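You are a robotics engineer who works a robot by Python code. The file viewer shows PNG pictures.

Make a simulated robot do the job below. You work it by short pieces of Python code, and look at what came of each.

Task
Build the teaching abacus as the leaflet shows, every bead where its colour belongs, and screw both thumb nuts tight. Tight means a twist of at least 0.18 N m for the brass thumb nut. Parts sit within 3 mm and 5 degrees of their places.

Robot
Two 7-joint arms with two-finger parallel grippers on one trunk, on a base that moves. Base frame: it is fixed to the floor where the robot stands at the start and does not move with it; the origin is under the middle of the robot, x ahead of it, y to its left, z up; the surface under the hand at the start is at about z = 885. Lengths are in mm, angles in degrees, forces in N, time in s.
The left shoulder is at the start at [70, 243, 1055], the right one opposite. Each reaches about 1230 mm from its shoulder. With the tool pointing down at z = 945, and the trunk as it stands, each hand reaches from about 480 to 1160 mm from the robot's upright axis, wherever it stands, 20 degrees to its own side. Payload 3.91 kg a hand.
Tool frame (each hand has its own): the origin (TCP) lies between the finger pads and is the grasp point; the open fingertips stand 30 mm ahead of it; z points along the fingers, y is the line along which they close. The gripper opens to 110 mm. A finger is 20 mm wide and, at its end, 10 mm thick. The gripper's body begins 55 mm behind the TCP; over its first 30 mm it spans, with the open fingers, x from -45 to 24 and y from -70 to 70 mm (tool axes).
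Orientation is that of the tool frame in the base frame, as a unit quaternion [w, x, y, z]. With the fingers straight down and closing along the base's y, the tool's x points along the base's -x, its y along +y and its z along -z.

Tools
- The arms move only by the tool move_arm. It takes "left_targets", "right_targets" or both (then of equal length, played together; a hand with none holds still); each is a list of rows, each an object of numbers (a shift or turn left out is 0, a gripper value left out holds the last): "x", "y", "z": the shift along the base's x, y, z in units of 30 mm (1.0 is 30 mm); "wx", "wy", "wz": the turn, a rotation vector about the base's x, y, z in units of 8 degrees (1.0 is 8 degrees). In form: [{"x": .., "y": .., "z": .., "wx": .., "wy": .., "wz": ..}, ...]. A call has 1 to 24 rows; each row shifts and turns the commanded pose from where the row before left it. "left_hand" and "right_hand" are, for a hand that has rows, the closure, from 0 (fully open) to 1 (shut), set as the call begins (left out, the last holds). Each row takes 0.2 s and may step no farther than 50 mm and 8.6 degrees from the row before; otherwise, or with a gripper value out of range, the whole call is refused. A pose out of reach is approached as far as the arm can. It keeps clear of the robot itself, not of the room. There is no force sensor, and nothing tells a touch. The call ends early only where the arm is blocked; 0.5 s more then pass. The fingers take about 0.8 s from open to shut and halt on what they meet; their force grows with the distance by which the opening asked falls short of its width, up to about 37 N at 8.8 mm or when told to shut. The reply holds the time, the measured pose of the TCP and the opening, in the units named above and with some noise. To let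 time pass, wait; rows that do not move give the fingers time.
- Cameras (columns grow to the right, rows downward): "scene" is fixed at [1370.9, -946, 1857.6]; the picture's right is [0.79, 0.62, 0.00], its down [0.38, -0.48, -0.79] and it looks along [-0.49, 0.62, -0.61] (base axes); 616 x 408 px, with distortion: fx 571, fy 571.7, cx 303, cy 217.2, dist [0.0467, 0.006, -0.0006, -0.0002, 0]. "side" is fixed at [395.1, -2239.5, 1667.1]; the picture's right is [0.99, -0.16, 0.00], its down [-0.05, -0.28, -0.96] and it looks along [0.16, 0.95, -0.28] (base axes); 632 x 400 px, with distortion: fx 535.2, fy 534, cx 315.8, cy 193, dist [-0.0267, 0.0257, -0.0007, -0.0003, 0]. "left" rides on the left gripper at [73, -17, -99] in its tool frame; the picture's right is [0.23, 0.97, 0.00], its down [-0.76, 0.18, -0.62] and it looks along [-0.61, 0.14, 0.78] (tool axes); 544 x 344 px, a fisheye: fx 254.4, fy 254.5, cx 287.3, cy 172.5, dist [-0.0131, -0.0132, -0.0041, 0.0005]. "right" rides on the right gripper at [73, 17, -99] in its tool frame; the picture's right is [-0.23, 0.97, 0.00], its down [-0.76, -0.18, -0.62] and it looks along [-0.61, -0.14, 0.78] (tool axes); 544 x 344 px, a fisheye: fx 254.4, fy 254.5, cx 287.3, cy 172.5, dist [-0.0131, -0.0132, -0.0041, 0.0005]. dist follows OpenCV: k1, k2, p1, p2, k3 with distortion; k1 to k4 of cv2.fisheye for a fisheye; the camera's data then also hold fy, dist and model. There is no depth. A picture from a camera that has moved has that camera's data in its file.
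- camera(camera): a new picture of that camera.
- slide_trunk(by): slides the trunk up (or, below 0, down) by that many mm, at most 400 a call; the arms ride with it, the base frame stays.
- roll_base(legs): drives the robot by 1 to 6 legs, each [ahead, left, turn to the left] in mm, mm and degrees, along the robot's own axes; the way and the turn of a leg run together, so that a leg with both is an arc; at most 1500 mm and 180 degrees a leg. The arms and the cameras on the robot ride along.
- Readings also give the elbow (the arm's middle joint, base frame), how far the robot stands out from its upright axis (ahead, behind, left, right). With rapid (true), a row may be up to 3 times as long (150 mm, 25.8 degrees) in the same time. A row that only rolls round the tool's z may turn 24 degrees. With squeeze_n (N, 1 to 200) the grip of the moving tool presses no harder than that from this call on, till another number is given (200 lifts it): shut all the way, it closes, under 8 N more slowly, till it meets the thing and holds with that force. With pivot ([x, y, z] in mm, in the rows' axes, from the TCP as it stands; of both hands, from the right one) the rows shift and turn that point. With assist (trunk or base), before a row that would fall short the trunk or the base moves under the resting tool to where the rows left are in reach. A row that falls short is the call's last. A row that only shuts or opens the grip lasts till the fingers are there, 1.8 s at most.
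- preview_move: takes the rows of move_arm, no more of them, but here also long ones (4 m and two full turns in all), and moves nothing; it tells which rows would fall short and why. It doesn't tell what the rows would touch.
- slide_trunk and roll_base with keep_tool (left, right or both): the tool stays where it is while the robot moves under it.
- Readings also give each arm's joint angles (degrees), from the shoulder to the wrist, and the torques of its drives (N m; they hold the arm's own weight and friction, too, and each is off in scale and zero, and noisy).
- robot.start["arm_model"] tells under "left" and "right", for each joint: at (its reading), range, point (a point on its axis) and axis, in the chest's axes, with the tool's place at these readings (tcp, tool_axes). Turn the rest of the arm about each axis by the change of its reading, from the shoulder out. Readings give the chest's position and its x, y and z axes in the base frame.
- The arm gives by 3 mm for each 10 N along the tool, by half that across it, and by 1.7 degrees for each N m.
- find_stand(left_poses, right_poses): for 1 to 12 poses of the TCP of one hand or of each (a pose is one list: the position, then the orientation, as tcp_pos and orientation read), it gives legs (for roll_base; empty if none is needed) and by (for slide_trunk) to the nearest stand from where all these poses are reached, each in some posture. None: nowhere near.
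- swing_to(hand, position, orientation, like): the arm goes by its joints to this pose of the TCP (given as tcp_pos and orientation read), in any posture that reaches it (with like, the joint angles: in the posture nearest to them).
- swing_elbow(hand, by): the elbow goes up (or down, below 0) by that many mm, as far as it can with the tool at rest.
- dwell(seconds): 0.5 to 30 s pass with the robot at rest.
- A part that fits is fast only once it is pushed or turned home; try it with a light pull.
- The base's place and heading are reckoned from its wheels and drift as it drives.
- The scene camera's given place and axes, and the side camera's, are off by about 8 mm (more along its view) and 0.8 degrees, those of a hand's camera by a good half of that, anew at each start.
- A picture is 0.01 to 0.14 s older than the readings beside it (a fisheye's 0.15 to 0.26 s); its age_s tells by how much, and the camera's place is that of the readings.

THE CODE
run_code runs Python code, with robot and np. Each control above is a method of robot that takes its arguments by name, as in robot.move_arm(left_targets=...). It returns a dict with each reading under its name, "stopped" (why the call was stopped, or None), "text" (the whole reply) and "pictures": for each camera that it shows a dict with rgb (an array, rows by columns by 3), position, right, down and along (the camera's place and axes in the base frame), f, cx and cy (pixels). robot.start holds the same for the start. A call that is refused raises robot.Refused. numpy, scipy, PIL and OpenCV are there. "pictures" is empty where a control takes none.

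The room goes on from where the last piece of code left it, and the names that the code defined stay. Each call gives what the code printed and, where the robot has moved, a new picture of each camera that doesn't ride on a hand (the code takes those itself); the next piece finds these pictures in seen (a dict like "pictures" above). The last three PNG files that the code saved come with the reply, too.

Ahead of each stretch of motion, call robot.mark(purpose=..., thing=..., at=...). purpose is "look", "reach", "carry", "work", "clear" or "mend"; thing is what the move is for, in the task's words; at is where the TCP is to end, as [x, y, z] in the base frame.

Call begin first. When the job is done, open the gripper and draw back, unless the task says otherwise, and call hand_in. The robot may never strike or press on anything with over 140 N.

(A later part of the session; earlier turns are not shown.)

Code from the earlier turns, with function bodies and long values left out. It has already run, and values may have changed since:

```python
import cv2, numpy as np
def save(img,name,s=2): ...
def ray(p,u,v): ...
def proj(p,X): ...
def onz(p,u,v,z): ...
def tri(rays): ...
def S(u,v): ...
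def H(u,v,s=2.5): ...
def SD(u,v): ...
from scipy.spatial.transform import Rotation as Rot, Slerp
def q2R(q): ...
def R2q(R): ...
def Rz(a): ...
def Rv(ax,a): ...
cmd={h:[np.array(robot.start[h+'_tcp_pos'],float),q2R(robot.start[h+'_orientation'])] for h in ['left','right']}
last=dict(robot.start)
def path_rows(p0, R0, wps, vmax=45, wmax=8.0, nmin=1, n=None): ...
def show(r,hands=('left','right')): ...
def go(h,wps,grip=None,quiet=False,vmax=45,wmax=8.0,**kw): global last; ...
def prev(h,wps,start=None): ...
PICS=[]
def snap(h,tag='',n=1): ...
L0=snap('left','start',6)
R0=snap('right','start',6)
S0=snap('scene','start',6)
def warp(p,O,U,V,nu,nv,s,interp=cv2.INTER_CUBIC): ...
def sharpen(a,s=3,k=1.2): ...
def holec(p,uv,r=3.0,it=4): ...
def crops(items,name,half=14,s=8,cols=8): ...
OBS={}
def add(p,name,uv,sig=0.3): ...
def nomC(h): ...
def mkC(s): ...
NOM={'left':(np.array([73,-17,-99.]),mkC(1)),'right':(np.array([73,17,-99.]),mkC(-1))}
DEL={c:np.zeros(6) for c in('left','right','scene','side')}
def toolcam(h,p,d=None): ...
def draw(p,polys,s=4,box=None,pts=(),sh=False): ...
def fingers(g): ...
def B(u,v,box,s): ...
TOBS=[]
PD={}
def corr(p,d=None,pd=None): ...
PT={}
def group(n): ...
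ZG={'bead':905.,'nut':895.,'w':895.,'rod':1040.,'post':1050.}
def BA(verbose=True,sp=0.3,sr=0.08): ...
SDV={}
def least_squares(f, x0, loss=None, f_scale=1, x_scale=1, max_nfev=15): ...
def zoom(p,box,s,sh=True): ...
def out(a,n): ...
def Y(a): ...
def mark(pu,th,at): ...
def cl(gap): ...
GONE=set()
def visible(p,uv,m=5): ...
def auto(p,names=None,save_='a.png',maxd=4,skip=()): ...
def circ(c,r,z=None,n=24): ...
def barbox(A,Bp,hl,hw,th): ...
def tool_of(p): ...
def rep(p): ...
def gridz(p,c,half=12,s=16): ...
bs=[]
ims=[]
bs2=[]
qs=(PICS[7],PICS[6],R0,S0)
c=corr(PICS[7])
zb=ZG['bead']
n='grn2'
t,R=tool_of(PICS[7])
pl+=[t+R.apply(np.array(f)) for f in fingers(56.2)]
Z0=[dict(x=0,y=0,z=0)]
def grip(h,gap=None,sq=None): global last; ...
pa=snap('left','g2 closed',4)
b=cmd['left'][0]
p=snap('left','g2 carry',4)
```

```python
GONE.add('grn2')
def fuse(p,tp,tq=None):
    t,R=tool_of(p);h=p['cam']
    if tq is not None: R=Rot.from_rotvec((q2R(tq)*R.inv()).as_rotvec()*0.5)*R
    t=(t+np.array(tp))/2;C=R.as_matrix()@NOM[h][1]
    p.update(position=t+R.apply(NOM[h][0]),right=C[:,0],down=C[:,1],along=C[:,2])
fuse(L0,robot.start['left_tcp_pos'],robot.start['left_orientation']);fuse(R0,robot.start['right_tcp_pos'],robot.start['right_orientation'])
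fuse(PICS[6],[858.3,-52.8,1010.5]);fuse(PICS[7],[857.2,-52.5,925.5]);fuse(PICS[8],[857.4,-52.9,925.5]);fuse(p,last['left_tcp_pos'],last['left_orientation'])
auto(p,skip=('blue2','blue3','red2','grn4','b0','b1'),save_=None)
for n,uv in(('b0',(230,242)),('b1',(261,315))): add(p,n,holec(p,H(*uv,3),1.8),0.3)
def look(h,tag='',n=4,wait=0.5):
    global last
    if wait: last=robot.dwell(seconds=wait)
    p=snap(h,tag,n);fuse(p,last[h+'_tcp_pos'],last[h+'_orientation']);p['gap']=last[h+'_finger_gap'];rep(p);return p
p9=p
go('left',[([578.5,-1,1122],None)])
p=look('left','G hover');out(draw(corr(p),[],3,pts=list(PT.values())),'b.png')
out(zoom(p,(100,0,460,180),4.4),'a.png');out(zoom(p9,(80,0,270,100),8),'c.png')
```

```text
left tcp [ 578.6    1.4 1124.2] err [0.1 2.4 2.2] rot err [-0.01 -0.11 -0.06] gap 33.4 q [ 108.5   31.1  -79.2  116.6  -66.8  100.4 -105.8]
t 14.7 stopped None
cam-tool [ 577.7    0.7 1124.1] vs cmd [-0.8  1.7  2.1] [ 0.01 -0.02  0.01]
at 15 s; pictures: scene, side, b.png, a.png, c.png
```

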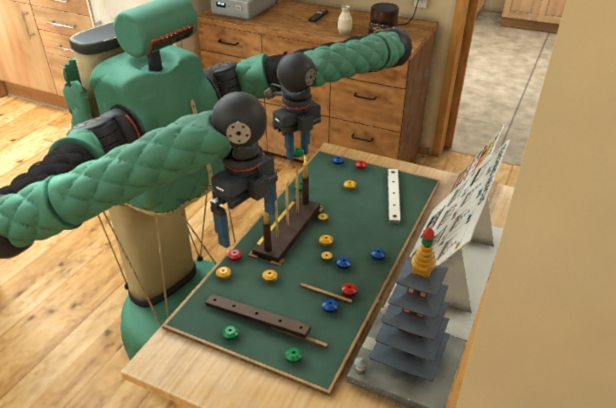

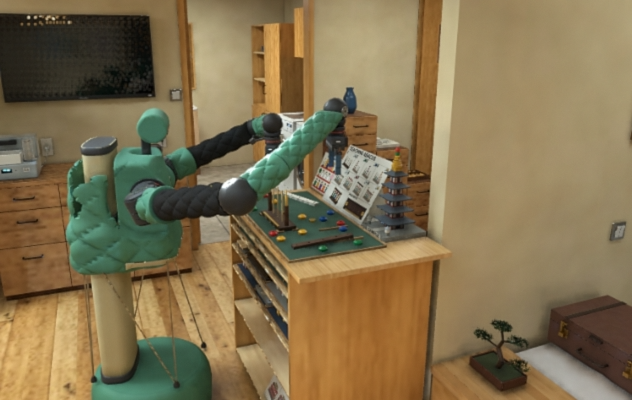

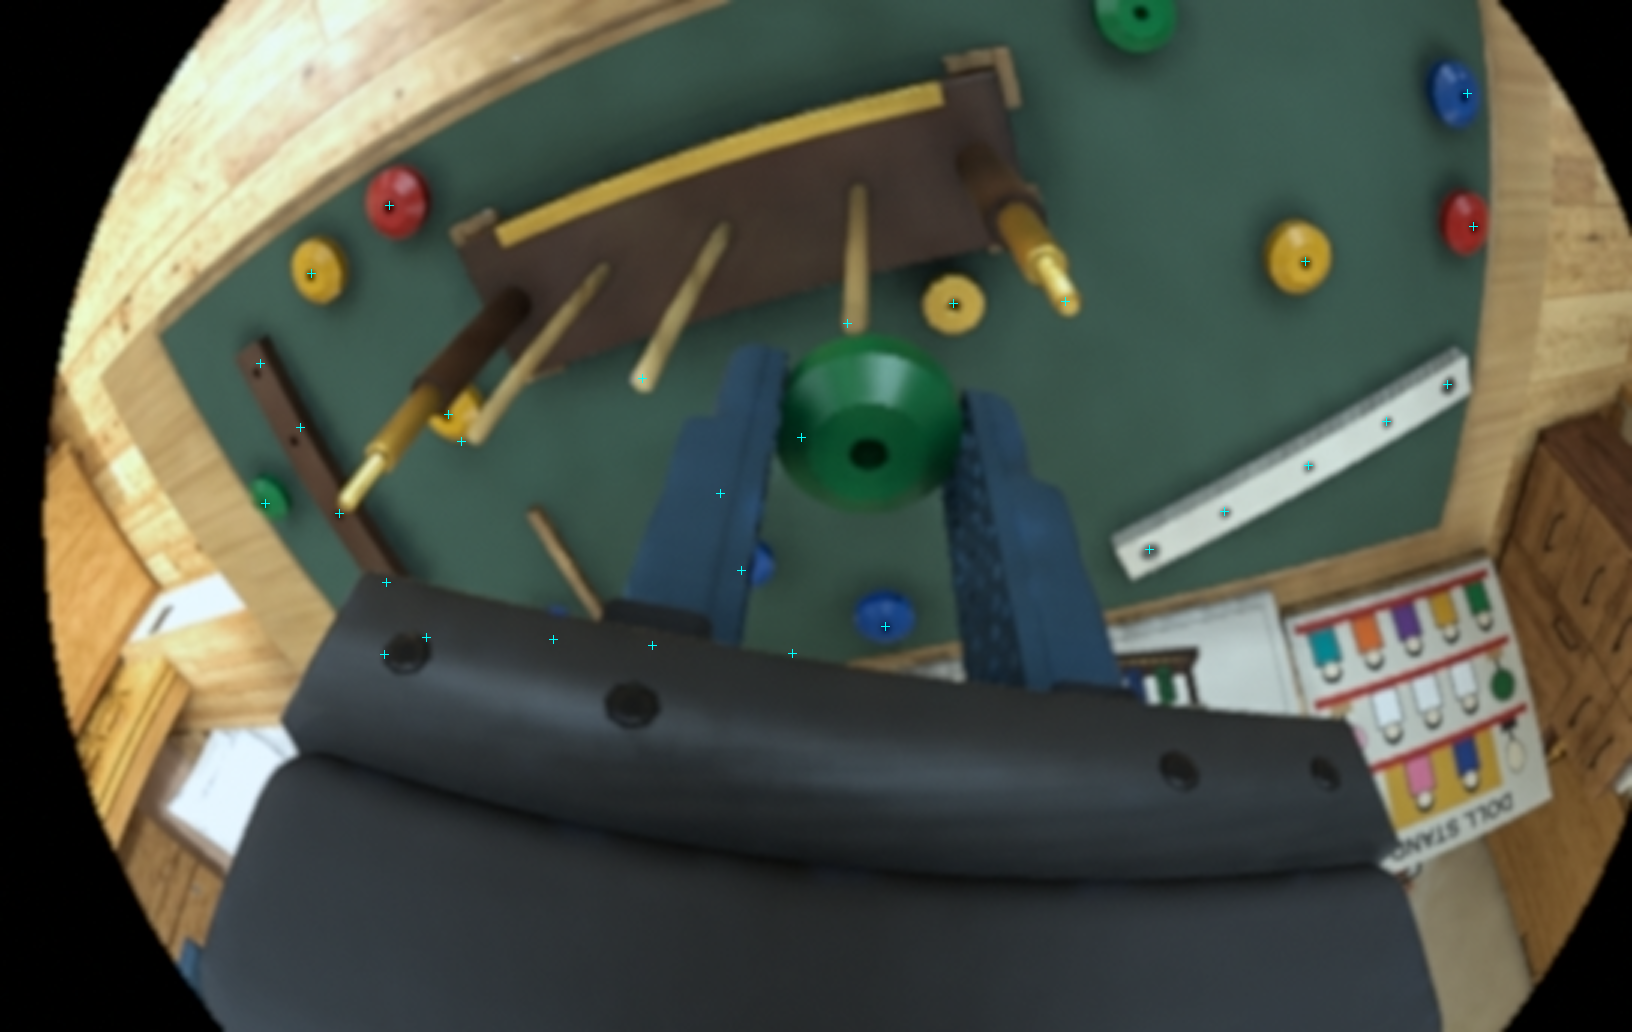

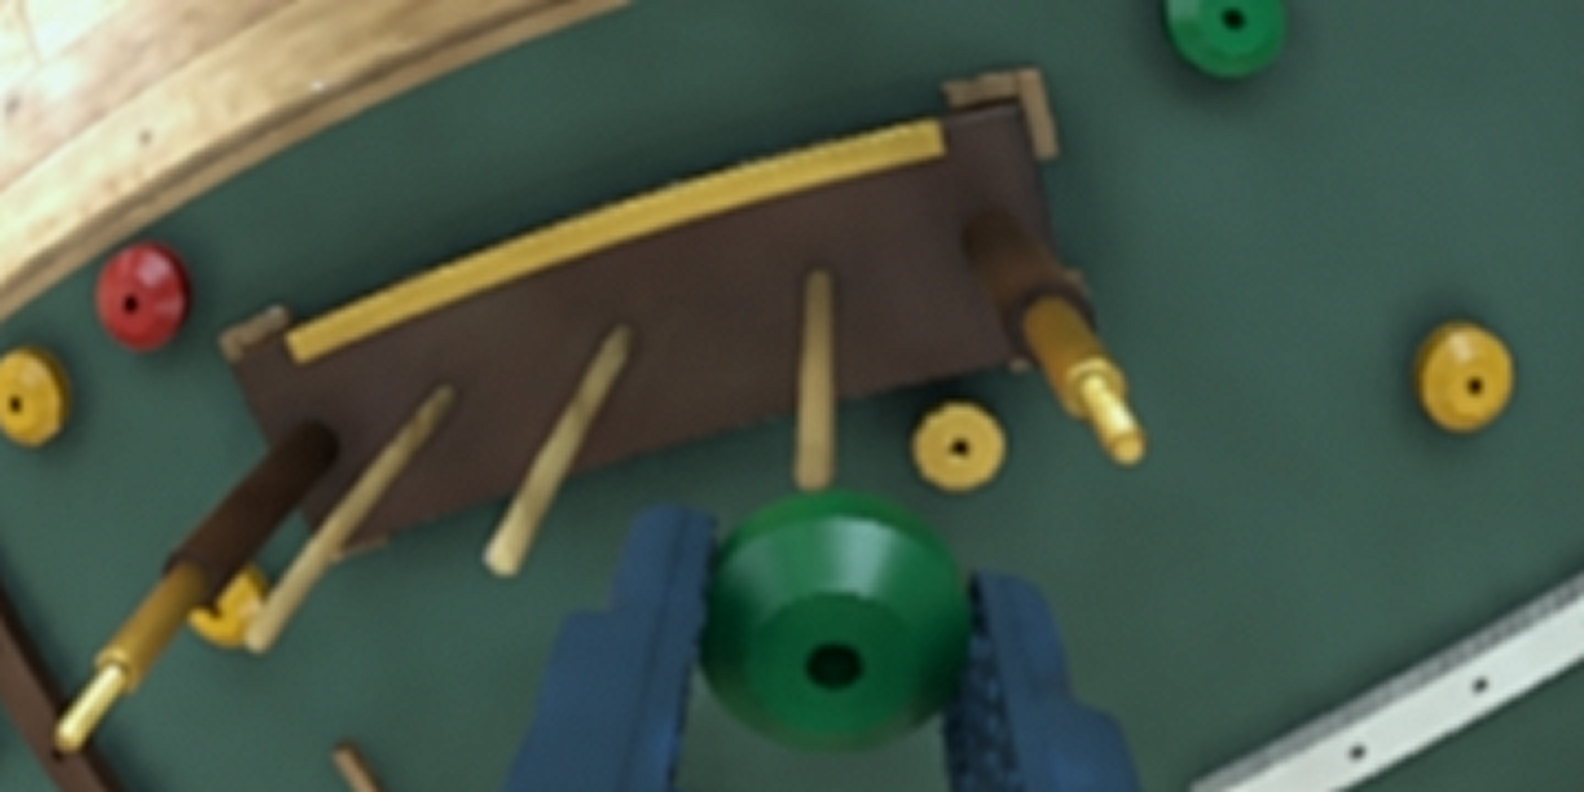

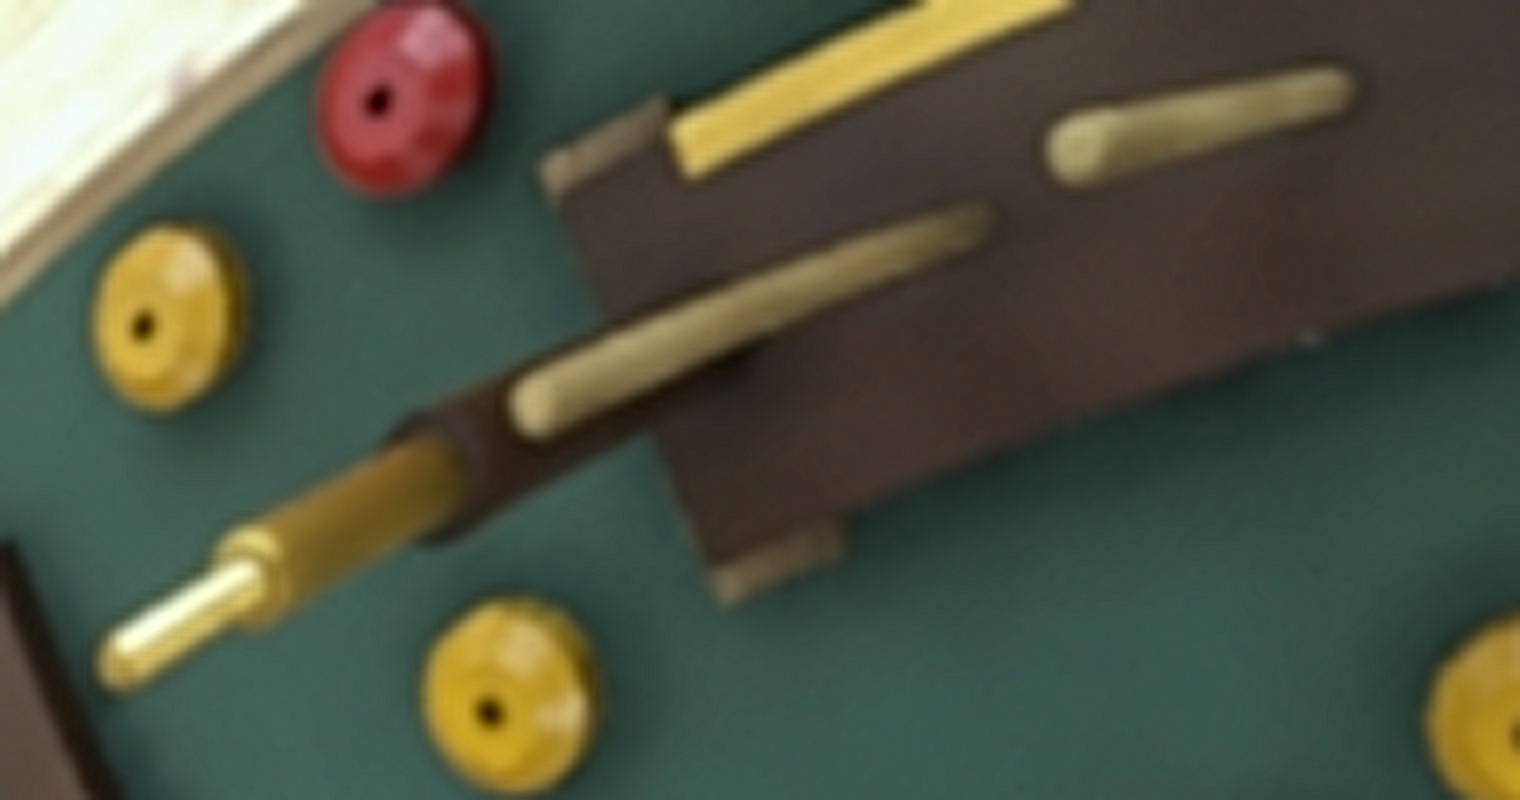

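```python
from scipy.ndimage import gaussian_filter1d
AB=np.array([591.,-57.,12.6,58.5,109.,1045.,1060.]) # cx,cy,heading,a,b,zrod,zpost (sphere centres)
UP=['postL','rodG','rodB','rodY','postR']
def upxy(k,A=None):
    A=AB if A is None else A
    s=[A[4],A[3],0,-A[3],-A[4]][k];h=np.radians(A[2]);return np.array([A[0]-s*np.sin(h),A[1]+s*np.cos(h)])
def uptip(k,A=None):
    A=AB if A is None else A
    return np.array([*upxy(k,A),A[6] if k in(0,4) else A[5]])
def chan(p):
    a=p['rgb'].astype(np.float32);return a[...,0]*0.75+a[...,1]*0.25-0.5*a[...,2]
def samp(g,P_): 
    P_=np.asarray(P_,np.float32);from scipy.ndimage import map_coordinates
    return map_coordinates(g,[P_[...,1],P_[...,0]],order=3,mode='nearest')
from scipy.ndimage import spline_filter,map_coordinates
def sampler(g):
    c=spline_filter(g.astype(float),3,mode='nearest')
    return lambda P_: map_coordinates(c,[P_[...,1],P_[...,0]],order=3,mode='nearest',prefilter=False)
def peak(y,i):
    if 0<i<len(y)-1:
        d=y[i-1]-2*y[i]+y[i+1]
        if d<0: return i+0.5*(y[i-1]-y[i+1])/d
    return float(i)
def occl(p,uv,extra=None):
    # hand, fingers and held thing
    u,v=uv
    if not visible(p,uv,4): return True
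    m=p.get('mask')
    return m is not None and m[int(round(v)),int(round(u))]>0
def handmask(p,bead=True,dil=3,bar=None):
    h=p['cam'];tc=toolcam(h,p);m=np.zeros((344,544),np.uint8);g=p['gap']/2+0.7
    def hull(X): cv2.fillConvexPoly(m,cv2.convexHull(proj(tc,np.array(X,float)).round().astype(np.int32)),255)
    for s in(1,-1):
        hull([(x,s*(g+y),z) for x in(-10.5,10.5) for y in(0,9) for z in(30,-10)])
        hull([(x,s*(g+y),z) for x in(-10.5,10.5) for y,z in((0,4),(14,4),(0,-45),(17,-45))])
    if bead: hull(np.vstack([circ([0,0,0],18.5,z) for z in(20,29)]))
    m[188:]=255
    p['mask']=cv2.dilate(m,np.ones((2*dil+1,2*dil+1),np.uint8))
LOBS={} # picid -> list (k,uv,sig)
TIPS={} # picid -> list (k,uv,sig)
SEG={'rod':[(3.0,z) for z in range(930,1041,8)],'post':[(3.0,z) for z in(1047,1051,1055)]+[(5.5,z) for z in(1006,1013,1020,1027)]}
def findlines(p,srch=3.0,zmin={},ks=range(5),tips=True):
    c=corr(p);sm=sampler(chan(p));L=[];T=[];info=[]
    for k in ks:
        xy=upxy(k);got=[]
        for r,z in SEG['post' if k in(0,4) else 'rod']:
            if z<zmin.get(k,0): continue
            X=np.array([*xy,z]);d=X-c['position'];n=np.cross(d,[0,0,1]);n/=np.linalg.norm(n)
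            q=proj(c,[X,X+[0,0,1],X+n*r]);t=q[1]-q[0]
            if np.linalg.norm(t)<0.12: continue
            t/=np.linalg.norm(t);nn=np.array([-t[1],t[0]]);w=abs((q[2]-q[0])@nn)
            if any(occl(p,q[0]+nn*s*(w+1.5)) for s in(-1,0,1)): continue
            xs=np.arange(-w-srch-2,w+srch+2,0.2)
            pr=sm(q[0]+xs[None,:,None]*nn+np.array([-1,0,1.])[:,None,None]*t).mean(0);gr=np.gradient(gaussian_filter1d(pr,2))/0.2
            kw=int(round(2*w/0.2));sc=np.minimum(gr[:-kw],-gr[kw:]);i=int(np.argmax(sc))
            a0=max(i-5,0);i1=a0+int(np.argmax(gr[a0:i+6]));b0=i+kw-5;i2=b0+int(np.argmax(-gr[b0:i+kw+6]))
            e1=xs[0]+0.2*peak(gr,i1);e2=xs[0]+0.2*peak(-gr,i2);ce=(e1+e2)/2
            if min(gr[i1],-gr[i2])<6 or abs((e2-e1)/2-w)>0.25+0.12*w or abs(ce)>srch: continue
            got.append((k,q[0]+nn*ce,0.35));info.append((k,z,ce,(e2-e1)/2/w*r))
        L+=got
        if tips and len(got)>=2:
            X=uptip(k);d=X-c['position'];n=np.cross(d,[0,0,1]);n/=np.linalg.norm(n);m=np.cross(n,d);m/=np.linalg.norm(m);m*=np.sign(m[2])
            q=proj(c,[X,X+m*3]);t=q[1]-q[0];w=np.linalg.norm(t);t/=w;nn=np.array([-t[1],t[0]])
            top=[i_ for i_ in info if i_[0]==k];ce=np.median([i_[2] for i_ in sorted(top,key=lambda a:-a[1])[:3]])
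            if not occl(p,q[0]+t*(w+1)):
                xs=np.arange(w-srch-1.5,w+srch+1.5,0.2);pr=sm(q[0]+nn*ce+xs[None,:,None]*t+np.array([-.5,0,.5])[:,None,None]*nn).mean(0)
                gr=-np.gradient(gaussian_filter1d(pr,2))/0.2;i=int(np.argmax(gr))
                if gr[i]>8 and 0<i<len(xs)-1: T.append((k,q[0]+nn*ce+t*(xs[0]+0.2*peak(gr,i)-w),0.5))
    LOBS[p['id']]=L;TIPS[p['id']]=T;return info
def lineres(c,A,L):
    ks=np.array([l[0] for l in L]);uv=np.array([l[1] for l in L]);dc=np.array([l[3] for l in L])
    d=dc@np.stack([c['right'],c['down'],c['along']]);xy=np.array([upxy(k,A) for k in range(5)])[ks]-c['position'][:2]
    return (d[:,0]*xy[:,1]-d[:,1]*xy[:,0])/np.linalg.norm(xy,axis=1)*254
def camdir(p,uv):
    q=dict(p);q.update(right=np.eye(3)[0],down=np.eye(3)[1],along=np.eye(3)[2]);return ray(q,*uv)[1]
def showlines(p,box,s):
    c=corr(p);a=draw(c,[[[*upxy(k),905],uptip(k)] for k in range(5)],s,box,sh=True)
    for k,uv,sg in LOBS.get(p['id'],[]): cv2.circle(a,tuple(int(x) for x in np.round((uv-box[:2]+.5)*s-.5)),2,(0,0,255),-1)
    for k,uv,sg in TIPS.get(p['id'],[]): cv2.circle(a,tuple(int(x) for x in np.round((uv-box[:2]+.5)*s-.5)),4,(255,0,0),1)
    return a
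p10=p;p9['gap']=33.4
for q in(p9,p10):
    handmask(q);inf=findlines(q,5);print([(k,z,round(ce,1),round(r,1)) for k,z,ce,r in [(a,b,float(c_),float(d)) for a,b,c_,d in inf]])
out(showlines(p10,(100,0,460,180),4),'a.png');out(showlines(p9,(80,0,270,100),8),'b.png')
```

```text
[(2, 930, 0.3, 3.3), (2, 938, 0.3, 3.2), (2, 946, 0.3, 3.2), (2, 954, 0.3, 3.2), (2, 962, 0.4, 3.1), (2, 970, 0.4, 3.1), (2, 978, 0.4, 3.1), (2, 986, 0.4, 3.0), (2, 994, 0.4, 3.1), (2, 1002, 0.4, 3.1), (2, 1010, 0.4, 3.1), (2, 1018, 0.6, 3.1), (2, 1026, 0.6, 3.1), (2, 1034, 0.7, 3.1), (3, 930, -0.2, 3.2), (3, 938, -0.1, 3.1), (3, 946, -0.2, 3.3), (3, 954, -0.1, 3.3), (3, 962, 0.1, 3.3), (3, 970, -0.0, 3.2), (3, 978, 0.1, 3.2), (3, 986, -0.0, 3.3), (3, 994, -0.1, 3.4), (3, 1002, -0.0, 3.3), (3, 1010, 0.0, 3.4), (3, 1018, 0.0, 3.4), (3, 1026, -0.0, 3.4), (3, 1034, -0.0, 3.3), (4, 1047, -0.2, 3.0), (4, 1051, -0.3, 3.0), (4, 1055, -0.2, 3.1), (4, 1006, -0.4, 5.9), (4, 1013, -0.4, 6.1), (4, 1020, -0.3, 6.0), (4, 1027, -0.2, 5.8)]
[(0, 1047, 3.0, 3.1), (0, 1051, 3.2, 3.0), (0, 1055, 3.4, 3.0), (0, 1006, 2.8, 6.0), (0, 1013, 3.0, 5.9), (0, 1020, 3.2, 5.9), (0, 1027, 3.8, 5.5), (1, 930, 2.0, 3.2), (1, 938, 2.1, 3.1), (1, 946, 2.1, 3.0), (1, 954, 2.1, 3.0), (1, 962, 2.0, 3.0), (1, 970, 2.1, 3.0), (1, 978, 2.2, 3.0), (1, 986, 2.2, 3.0), (1, 994, 2.4, 3.0), (1, 1002, 2.5, 3.1), (1, 1010, 2.4, 3.1), (1, 1018, 2.4, 3.1), (1, 1026, 2.4, 3.1), (1, 1034, 2.4, 3.1), (2, 930, 0.6, 3.3), (2, 938, 0.4, 3.3), (2, 946, 0.5, 3.2), (2, 954, 0.5, 3.0), (2, 962, 0.5, 3.0), (2, 970, 0.4, 2.9), (2, 978, 0.4, 3.1), (2, 986, 0.5, 3.0), (2, 994, 0.5, 3.0), (2, 1002, 0.5, 3.1), (2, 1010, 0.6, 3.3), (2, 1018, 0.5, 3.1), (2, 1026, 0.4, 3.0), (2, 1034, 0.6, 3.0), (3, 930, 0.0, 2.7), (3, 938, -0.5, 3.0), (3, 946, -0.6, 3.2), (3, 954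, -0.4, 2.9), (3, 962, -0.4, 3.1), (3, 970, -0.4, 3.0), (3, 978, -0.4, 3.0), (3, 986, -0.5, 3.0), (3, 994, -0.5, 3.1), (3, 1002, -0.5, 3.1), (3, 1010, -0.6, 3.2), (3, 1018, -0.7, 3.2), (3, 1026, -0.6, 3.0), (3, 1034, -0.8, 3.0), (4, 1047, -1.6, 3.2), (4, 1051, -1.5, 3.2), (4, 1055, -1.6, 3.2), (4, 1020, -1.1, 5.5), (4, 1027, -1.2, 5.6)]
at 15 s; pictures: a.png, b.png
```

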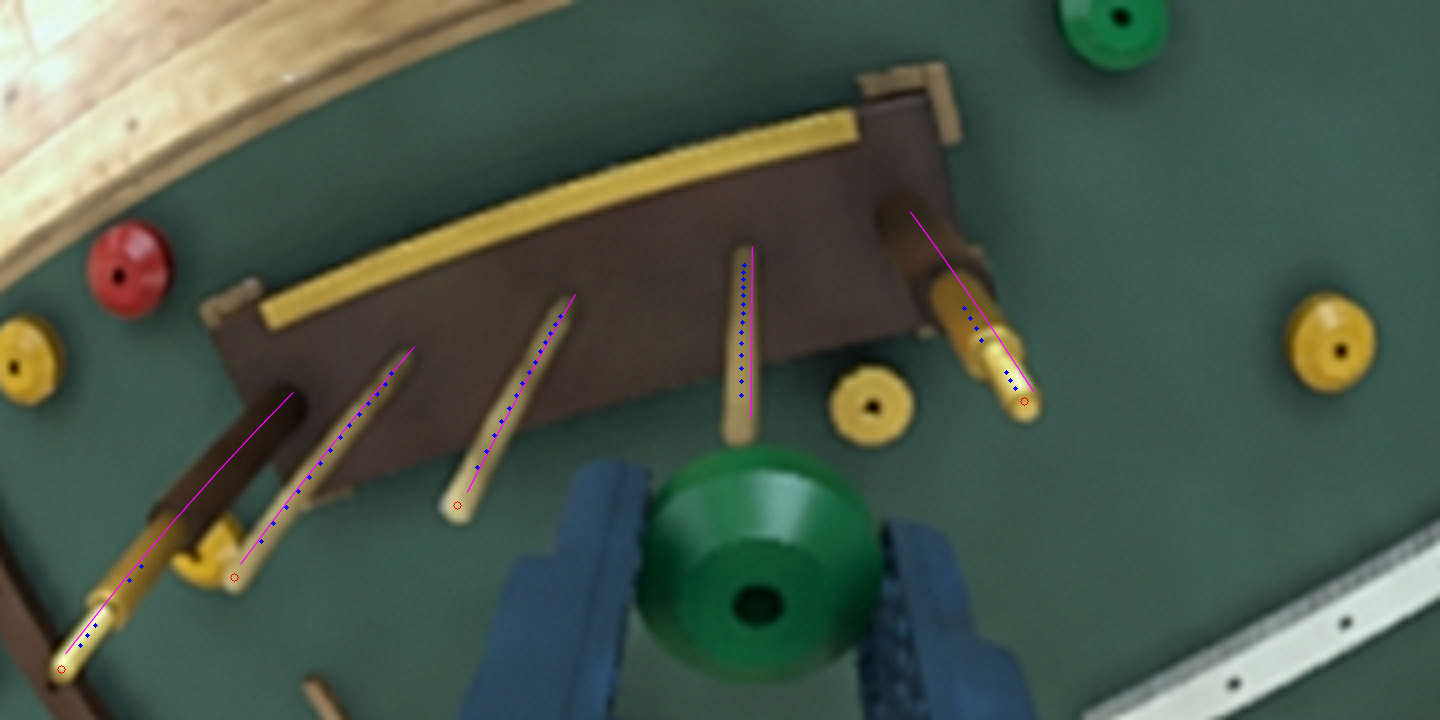

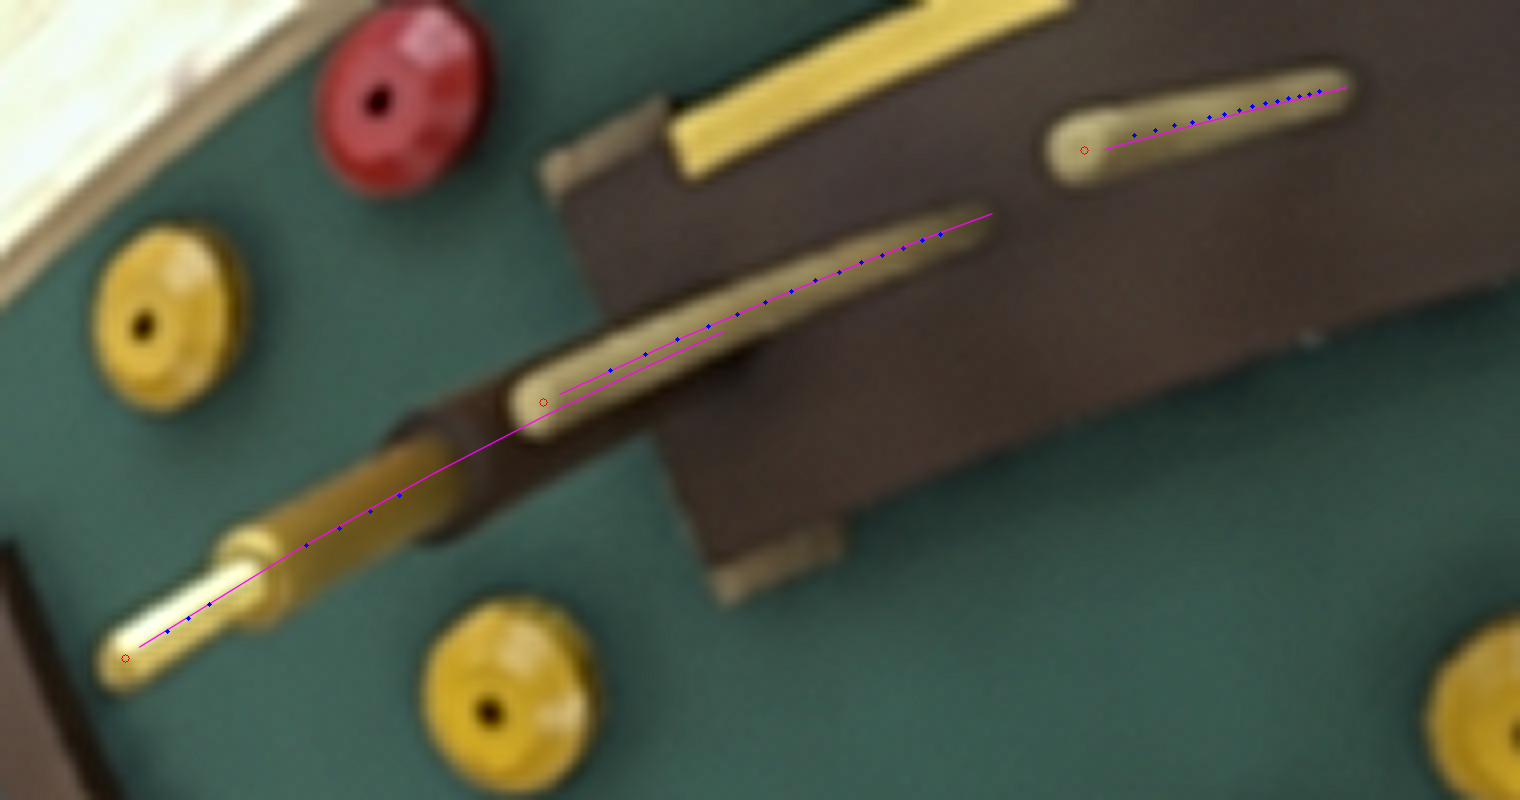

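```python
for key in [k for k in OBS if k[1] in UP]: del OBS[key]
for n in UP: PT.pop(n,None)
ZG.pop('rod');ZG.pop('post')
def BA(verbose=True,sp=0.45,sr=0.08):
    global AB
    names=sorted({n for _,n in OBS});allp=sorted({i for i,_ in OBS}|{i for i in LOBS if LOBS[i]});pids=[i for i in allp if PICS[i]['cam'] in('left','right')];cams=list(DEL);gs=list(ZG)
    for n in names:
        if n not in PT:
            rs=[ray(corr(PICS[i]),*OBS[(i,m)][0]) for i,m in OBS if m==n];z=ZG.get(group(n),900)
            PT[n]=tri(rs)[0] if len(rs)>1 else rs[0][0]+rs[0][1]*(z-rs[0][0][2])/rs[0][1][2]
    x0=np.concatenate([DEL[c] for c in cams]+[PD.get(i,np.zeros(6)) for i in pids]+[PT[n] for n in names]+[[ZG[g] for g in gs],AB])
    o1=24;o2=o1+6*len(pids);o3=o2+3*len(names);o4=o3+len(gs);ni={n:i for i,n in enumerate(names)};N=len(x0)
    byp={}
    for (i,n),(uv,s) in OBS.items(): byp.setdefault(i,[]).append((ni[n],uv,s))
    byp={i:(np.array([a[0] for a in l]),np.array([a[1] for a in l]),np.array([a[2] for a in l])) for i,l in byp.items()}
    LL={i:[(k,uv,s,camdir(PICS[i],uv)) for k,uv,s in L] for i,L in LOBS.items() if L}
    gi=np.array([(ni[n],gs.index(group(n))) for n in names if group(n)])
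    pri=np.concatenate([[2.5,2.5,3,.35,.35,.35]]*2+[[6,6,12,.6,.6,.6]]*2)
    blocks=[]
    def picf(i):
        p=PICS[i];c=cams.index(p['cam']);k=pids.index(i) if i in pids else None
        def f(x,det=False):
            cc=corr(p,x[6*c:6*c+6],x[o1+6*k:o1+6*k+6] if k is not None else np.zeros(6));r=[];D={}
            if i in byp:
                ix,uv,s=byp[i];e=proj(cc,x[o2:o3].reshape(-1,3)[ix])-uv;D['pt']=e;r.append((e/s[:,None]).ravel())
            if i in LL:
                e=lineres(cc,x[o4:],LL[i]);D['ln']=e;r.append(e/np.array([l[2] for l in LL[i]]))
                if TIPS.get(i):
                    e=proj(cc,[uptip(k_,x[o4:]) for k_,_,_ in TIPS[i]])-np.array([t[1] for t in TIPS[i]]);D['tip']=e;r.append(e.ravel()/0.5)
            return D if det else np.concatenate(r)
        idx=list(range(6*c,6*c+6))+(list(range(o1+6*k,o1+6*k+6)) if k is not None else [])
        if i in byp: idx+=[o2+3*j+a for j in byp[i][0] for a in range(3)]
        if i in LL: idx+=list(range(o4,N))
        return f,idx
    pf={i:picf(i) for i in allp};blocks+=list(pf.values())
    blocks.append((lambda x:np.concatenate([(proj(toolcam(h,L0,x[6*cams.index(h):][:6]),Xt)[0]-uv)/s for h,Xt,uv,s in TOBS]),list(range(12))))
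    def lin(x):
        X=x[o2:o3].reshape(-1,3)
        return np.concatenate([x[:24]/pri,(x[o1:o2].reshape(-1,6)/[sp,sp,sp,sr,sr,sr]).ravel(),(X[gi[:,0],2]-x[o3:o4][gi[:,1]])/0.2,(x[o2:]-x0[o2:])/100])
    blocks.append((lin,list(range(N))))
    x=x0.copy()
    for it in range(8):
        A=np.zeros((N,N));g=np.zeros(N)
        for bi,(f,idx) in enumerate(blocks):
            r=f(x);J=np.empty((len(r),len(idx)))
            for a,j in enumerate(idx):
                y=x.copy();y[j]+=1e-3;J[:,a]=(f(y)-r)/1e-3
            w=np.ones(len(r)) if it<1 or bi==len(blocks)-1 else 1/np.maximum(1,np.abs(r)/1.5)
            A[np.ix_(idx,idx)]+=J.T@(J*w[:,None]);g[idx]+=J.T@(r*w)
        dx=-np.linalg.solve(A,g);x+=dx
        if it>=2 and np.abs(dx).max()<0.05: break
    sd=np.sqrt(np.diag(np.linalg.inv(A)))
    for k,c in enumerate(cams): DEL[c]=x[6*k:6*k+6]
    for k,i in enumerate(pids): PD[i]=x[o1+6*k:o1+6*k+6]
    for n in names: PT[n]=x[o2+3*ni[n]:][:3];SDV[n]=sd[o2+3*ni[n]:][:3]
    for k,g in enumerate(gs): ZG[g]=x[o3+k]
    AB=x[o4:]
    if verbose:
        for k,c in enumerate(cams[:2]): print(c,DEL[c].round(2),'sd',sd[6*k:6*k+6].round(2))
        print({g:(round(float(ZG[g]),1),round(float(sd[o3+k]),1)) for k,g in enumerate(gs)},'AB',AB.round(2),sd[o4:].round(2))
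        for i in allp[-(verbose if verbose>1 else 4):]:
            D=pf[i][0](x,True);print(i,PICS[i]['tag'],{k:round(float(np.sqrt((e**2).mean())),2) for k,e in D.items()},PD.get(i,np.zeros(6)).round(2))
            if 'pt' in D:
                for j,ee in zip(byp[i][0],D['pt']):
                    if np.hypot(*ee)>0.8: print('  big',i,names[j],ee.round(1))
auto(p10,skip=('blue2','blue4','red2','grn4','b0','b1','b2','b3','b4','yel4','yel2','nut2'),save_=None)
add(p10,'grn1',holec(p10,H(1141,13,3),2.6),0.3)
for n,uv in(('b0',(256,372)),('b1',(294,440))): add(p10,n,holec(p10,H(*uv,3),1.8),0.3)
q=PICS[7];add(q,'red2',holec(q,H(417,442,3),5));add(q,'blue2',holec(q,H(690,56,3),7.5),0.4)
BA(10)
for q in(p9,p10): findlines(q,3)
BA(10)
print([upxy(k).round(1) for k in range(5)],PT['grn1'])
```

```text
left [ 0.02 -0.39  1.11  0.05 -0.18  0.  ] sd [0.3  0.3  0.56 0.08 0.07 0.08]
right [-2.34  2.61  4.83  0.04  0.58  0.21] sd [0.46 0.49 0.55 0.17 0.14 0.1 ]
{'bead': (908.9, 0.7), 'nut': (902.4, 0.8), 'w': (902.8, 0.8)} AB [ 591.7   -58.32   13.17   57.91  107.9  1047.41 1062.79] [0.42 0.42 0.1  0.2  0.34 0.9  0.85]
0 start {'pt': 0.09} [ 0.01  0.33  0.42  0.03 -0.04  0.03]
1 start {'pt': 0.07} [-0.01  0.17  0.07  0.05  0.    0.03]
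2 start {'pt': 0.14} [0. 0. 0. 0. 0. 0.]
6 g2 hover {'pt': 0.05} [ 0.03 -0.71  0.56 -0.11 -0.02 -0.05]
7 g2 down {'pt': 0.05} [-0.44  0.39 -0.36  0.03  0.04  0.  ]
9 g2 carry {'pt': 0.07, 'ln': 0.09, 'tip': 0.2} [ 0.89 -0.13 -0.16  0.01 -0.01  0.  ]
10 G hover {'pt': 0.06, 'ln': 0.17, 'tip': 0.21} [-0.46 -0.04 -0.5   0.01  0.04  0.03]
left [ 0.02 -0.39  1.11  0.05 -0.18  0.  ] sd [0.3  0.3  0.56 0.08 0.07 0.08]
right [-2.35  2.61  4.83  0.04  0.58  0.2 ] sd [0.46 0.49 0.55 0.17 0.14 0.1 ]
{'bead': (908.9, 0.7), 'nut': (902.4, 0.8), 'w': (902.8, 0.8)} AB [ 591.7   -58.31   13.16   57.91  107.97 1047.4  1062.73] [0.42 0.42 0.1  0.2  0.34 0.9  0.85]
0 start {'pt': 0.09} [ 0.    0.33  0.42  0.03 -0.04  0.03]
1 start {'pt': 0.07} [-0.01  0.17  0.07  0.05  0.    0.03]
2 start {'pt': 0.14} [0. 0. 0. 0. 0. 0.]
6 g2 hover {'pt': 0.05} [ 0.04 -0.71  0.56 -0.11 -0.02 -0.05]
7 g2 down {'pt': 0.05} [-0.44  0.39 -0.36  0.03  0.04 -0.  ]
9 g2 carry {'pt': 0.07, 'ln': 0.09, 'tip': 0.2} [ 0.87 -0.13 -0.17  0.01 -0.02  0.  ]
10 G hover {'pt': 0.06, 'ln': 0.21, 'tip': 0.19} [-0.45 -0.02 -0.49  0.01  0.04  0.03]
[array([567.1,  46.8]), array([578.5,  -1.9]), array([591.7, -58.3]), array([ 604.9, -114.7]), array([ 616.3, -163.4])] [497.14551954 113.29133803 908.90971396]
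at 15 s; pictures: none, as the robot has not moved
```

```python
def truetool(p):
    c=corr(p);tc=toolcam(p['cam'],p)
    Cw=np.stack([c['right'],c['down'],c['along']],1);Ct=np.stack([tc['right'],tc['down'],tc['along']],1)
    R=Rot.from_matrix(Cw@Ct.T);return c['position']-R.apply(tc['position']),R
def totool(p,X): t,R=truetool(p);return R.inv().apply(np.array(X)-t)
def held_hole(p,zt,guess=None,r=6.0):
    tc=toolcam(p['cam'],p);uv=proj(tc,[0,0,zt] if guess is None else guess)[0]
    q=holec(p,uv,r,6);return onz(tc,*q,zt),q
def localize(p,pts=(),sp=0.6,sr=0.08):
    # pose correction of one picture from the fixed model
    L=[(k,uv,s,camdir(p,uv)) for k,uv,s in LOBS.get(p['id'],[])];T=TIPS.get(p['id'],[]);O=[(n,uv,s) for (i,n),(uv,s) in OBS.items() if i==p['id'] and n in PT]
    def f(x):
        c=corr(p,None,x);r=[x/[sp,sp,sp,sr,sr,sr]]
        if L: r.append(lineres(c,AB,L)/0.35)
        if T: r.append((proj(c,[uptip(k) for k,_,_ in T])-np.array([t[1] for t in T])).ravel()/0.5)
        if O: r.append((proj(c,[PT[n] for n,_,_ in O])-np.array([o[1] for o in O])).ravel()/0.3)
        return np.concatenate(r)
    s=least_squares(f,np.zeros(6));PD[p['id']]=s.x;sd=np.sqrt(np.diag(np.linalg.inv(s.jac.T@s.jac)))
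    print('loc',s.x.round(2),'sd',sd[:3].round(2),'n',len(L),len(T),len(O),'rms',round(float(np.sqrt((f(s.x)[6:]**2).mean())),2) if len(L)+len(O) else None)
zt=totool(PICS[7],PT['grn2']);print('bead in tool at pick',zt);zt=zt[2]
for q in(pa,p9,p10): print(held_hole(q,zt))
def offset(p,k,zt,hgt=17):
    Xh,q=held_hole(p,zt);t,R=truetool(p);Wb=t+R.apply(Xh+[0,0,hgt*0.7])
    off=upxy(k)-Wb[:2];zb=(t+R.apply(Xh+[0,0,hgt]))[2]
    print('hole in tool',Xh.round(2),'need shift',off.round(2),'bead bottom z',round(zb,1),'true-cmd',(t-p['cmd'][0]).round(2));return off,zb
off,zb=offset(p10,1,zt)
```

```text
bead in tool at pick [-0.96099653 -0.08152957 15.93768688]
(array([-0.80600313,  0.80002068, 15.93768688]), array([289.16820652, 150.77739575]))
(array([-0.72370989,  0.80028154, 15.93768688]), array([289.20383139, 150.65307534]))
(array([-0.78776621,  0.79133657, 15.93768688]), array([289.16023385, 150.74677151]))
hole in tool [-0.79  0.79 15.94] need shift [ 0.4  -3.27] bead bottom z 1090.6 true-cmd [-1.33  1.78  1.57]
at 15 s; pictures: none, as the robot has not moved
```

```python
go('left',[([578.3,-3.4,1087],None,18)])
def aim(h,k,zt,tag='',zmin={},img='a.png',hgt=17,bead=True):
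    p=look(h,tag);handmask(p,bead);findlines(p,3,zmin);localize(p);findlines(p,2,zmin);localize(p)
    off,zb=offset(p,k,zt,hgt)
    if img: out(showlines(p,(90,0,490,200),4),img)
    return p,off,zb
p,off,zb=aim('left',1,zt,'G1 low')
```

```text
left tcp [ 578.9   -1.8 1089. ] err [0.6 1.6 2. ] rot err [ 0.    0.   -0.06] gap 33.4 q [ 107.    31.2  -81.1  118.1  -69.1   98.3 -105.4]
t 16.7 stopped None
cam-tool [ 578.8   -2.9 1087.9] vs cmd [0.5 0.5 0.9] [ 0.02 -0.01  0.  ]
loc [-0.1   0.04  0.42  0.09 -0.02  0.01] sd [0.21 0.23 0.29] n 50 3 0 rms 0.52
loc [-0.1   0.04  0.41  0.09 -0.02  0.  ] sd [0.21 0.23 0.29] n 50 3 0 rms 0.59
hole in tool [-0.77  0.78 15.94] need shift [-1.2   0.12] bead bottom z 1055.4 true-cmd [0.46 0.75 1.29]
at 17 s; pictures: scene, side, a.png
```

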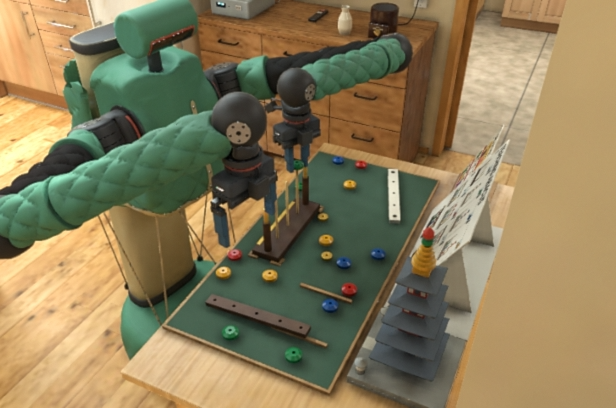

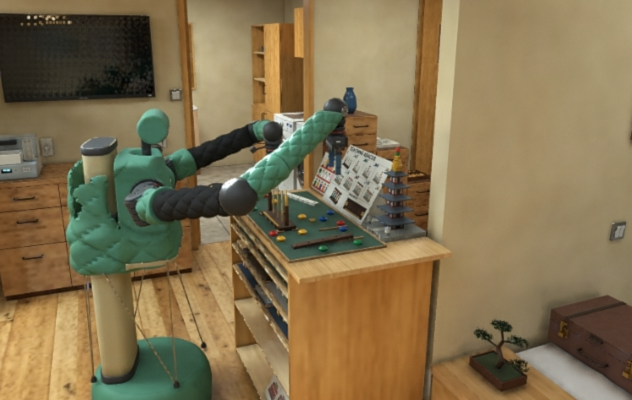

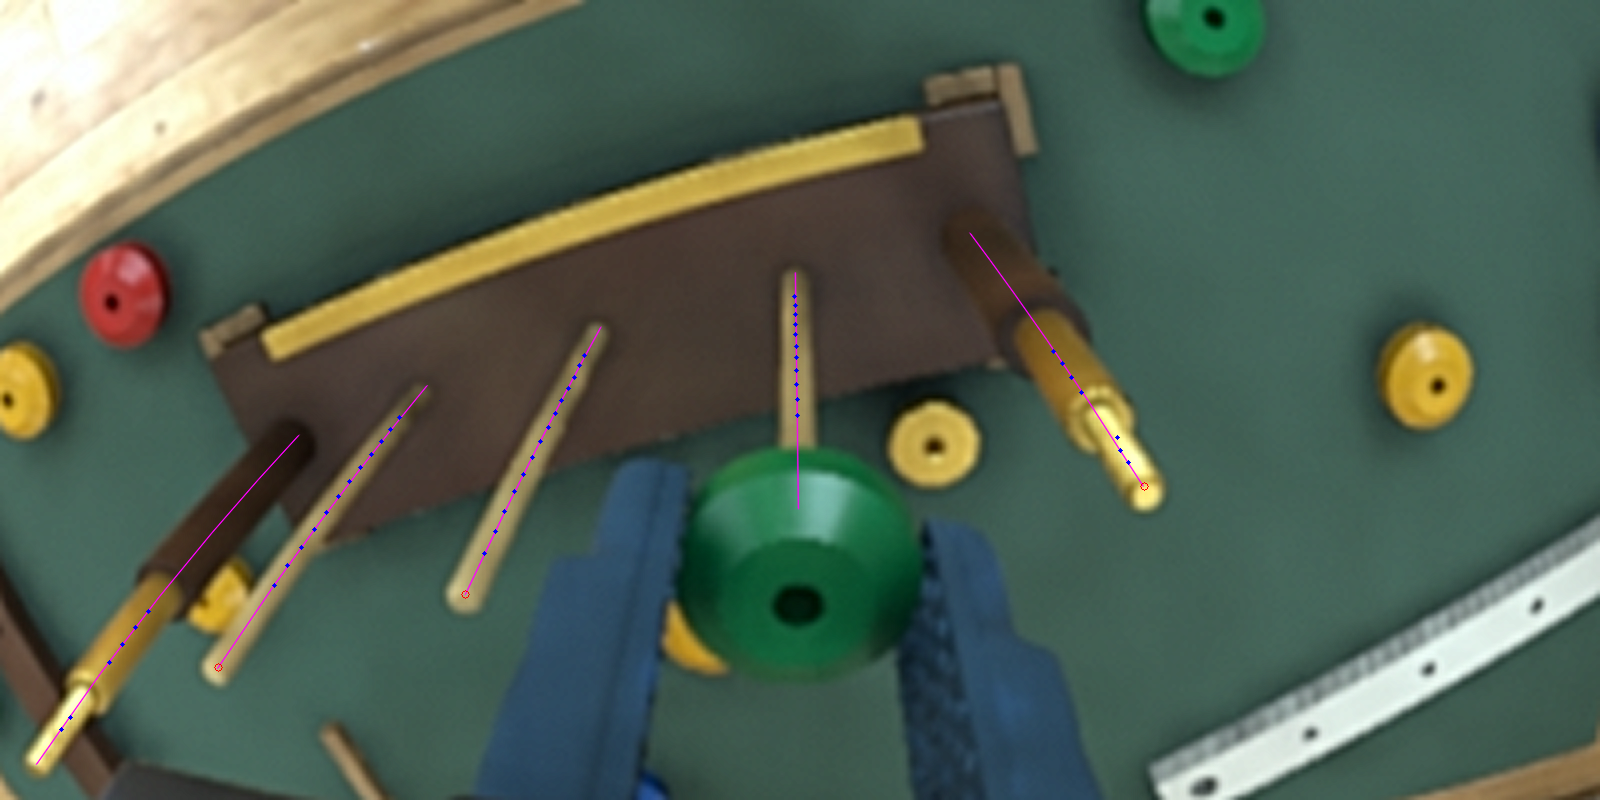

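```python
def rel(h,d,v=45,R=None,**kw): return go(h,[(cmd[h][0]+np.array(d,float),R,v)],**kw)
rel('left',[off[0],off[1],-3])
p,off,zb=aim('left',1,zt,'G1 low2',img=None)
```

```text
left tcp [ 577.9   -2.9 1084.7] err [0.8 0.4 0.7] rot err [-0.01 -0.11 -0.06] gap 33.4 q [ 106.8   31.3  -81.2  118.4  -69.3   98.2 -105.3]
t 17.7 stopped None
cam-tool [ 578.    -2.6 1084.3] vs cmd [0.9 0.7 0.3] [ 0.08 -0.01  0.05]
loc [-0.74  0.52  0.65  0.06  0.02  0.  ] sd [0.21 0.23 0.29] n 47 3 0 rms 0.38
loc [-0.74  0.51  0.62  0.06  0.02  0.  ] sd [0.21 0.23 0.29] n 47 3 0 rms 0.4
hole in tool [-0.76  0.78 15.94] need shift [ 0.38 -0.58] bead bottom z 1051.9 true-cmd [0.11 1.31 0.85]
at 18 s; pictures: scene, side
```

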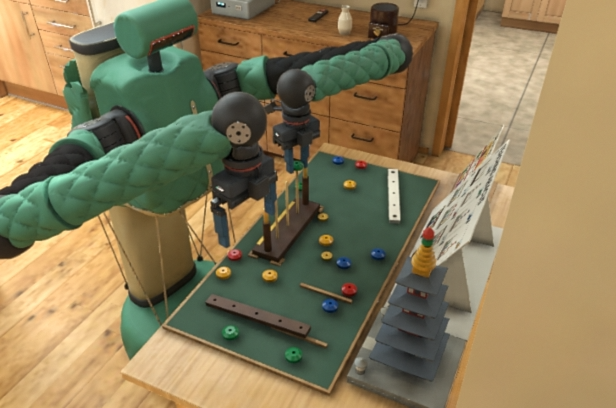

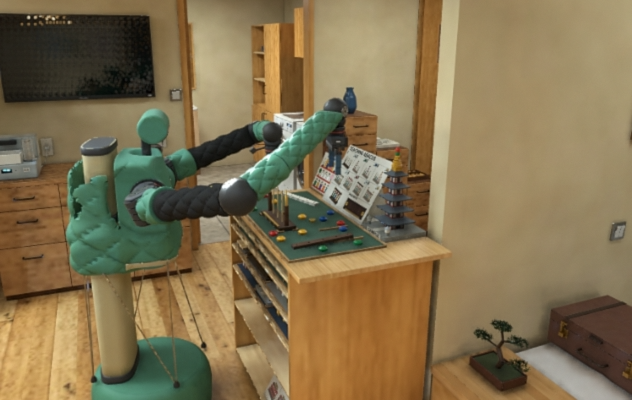

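```python
c0=cmd['left'][0]+[0.3,-0.5,0]
go('left',[(c0+[0,0,-1],None,3),(c0+[0,0,-9],None,3)])
print(last['left_joint torques'])
p,off,zb=aim('left',1,zt,'G1 in',img=None);out(zoom(p,(220,80,360,190),8),'a.png')
```

```text
left tcp [ 576.6   -3.1 1074.7] err [-0.8  0.7 -0.3] rot err [-0.01 -0.11 -0.06] gap 33.4 q [ 106.2   31.3  -81.5  118.9  -70.1   97.8 -105. ]
t 19.6 stopped None
[24.95, -1.51, 6.96, -4.61, 0.76, -1.28, -0.31]
cam-tool [ 576.7   -3.2 1074.5] vs cmd [-0.7  0.6 -0.5] [ 0.   -0.04 -0.  ]
loc [ 0.91  0.3   0.85  0.09  0.02 -0.02] sd [0.19 0.22 0.27] n 46 3 0 rms 0.54
loc [ 0.92  0.29  0.84  0.09  0.02 -0.02] sd [0.2  0.22 0.27] n 47 3 0 rms 0.57
hole in tool [-0.74  0.82 15.94] need shift [0.02 0.2 ] bead bottom z 1042.3 true-cmd [0.17 1.02 0.28]
at 20 s; pictures: scene, side, a.png
```

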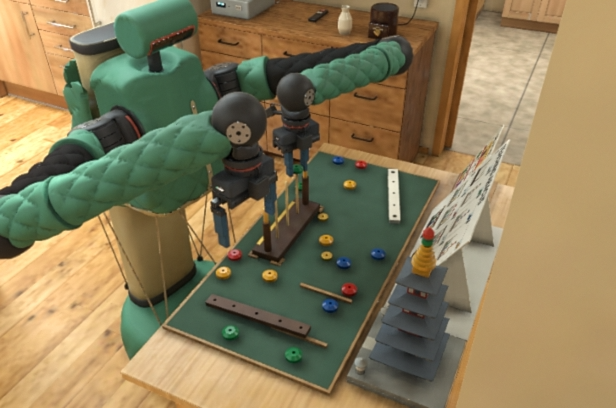

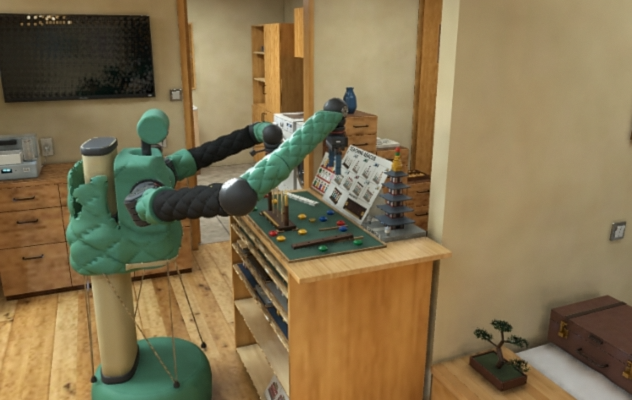

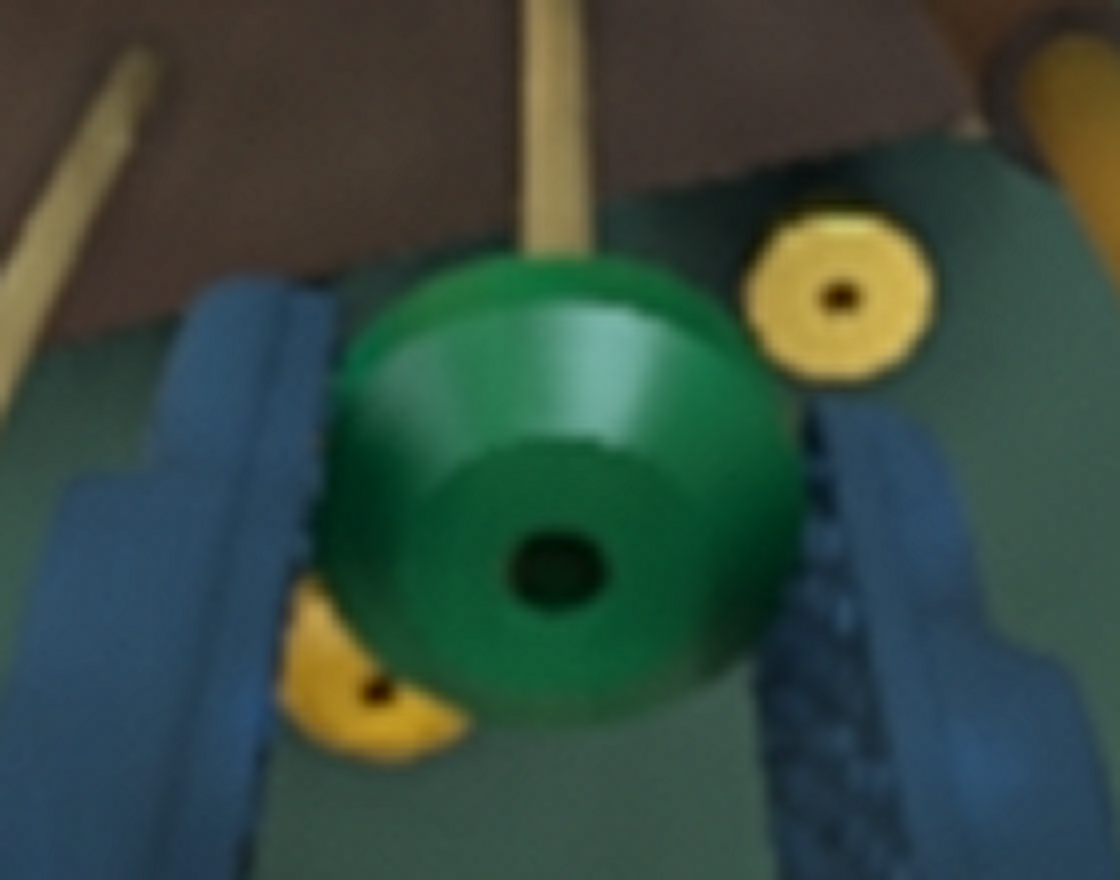

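```python
rel('left',[0,0,-49],13)
p,off,zb=aim('left',1,zt,'G1 deep',img=None);a1=zoom(p,(150,20,430,190),4)
print(last['left_joint torques'])
out(a1,'a.png')
```

```text
left tcp [ 577.8   -1.6 1026.8] err [0.4 2.2 0.8] rot err [-0.01 -0.11 -0.06] gap 33.4 q [ 103.2   31.8  -83.9  121.1  -74.2   95.2 -104.3]
t 21.3 stopped None
cam-tool [ 577.7   -2.3 1026.6] vs cmd [0.4 1.4 0.6] [ 0.03 -0.11 -0.01]
loc [-0.32 -0.27  0.    0.02  0.03 -0.01] sd [0.17 0.18 0.6 ] n 30 0 0 rms 0.4
loc [-0.33 -0.28 -0.    0.02  0.03 -0.  ] sd [0.19 0.19 0.6 ] n 28 0 0 rms 0.4
hole in tool [-1.24 -2.46 15.94] need shift [0.56 3.34] bead bottom z 993.6 true-cmd [-0.03  1.19  0.53]
[25.97, -2.51, 8.84, -4.73, 0.6, -1.26, -0.28]
at 22 s; pictures: scene, side, a.png
```

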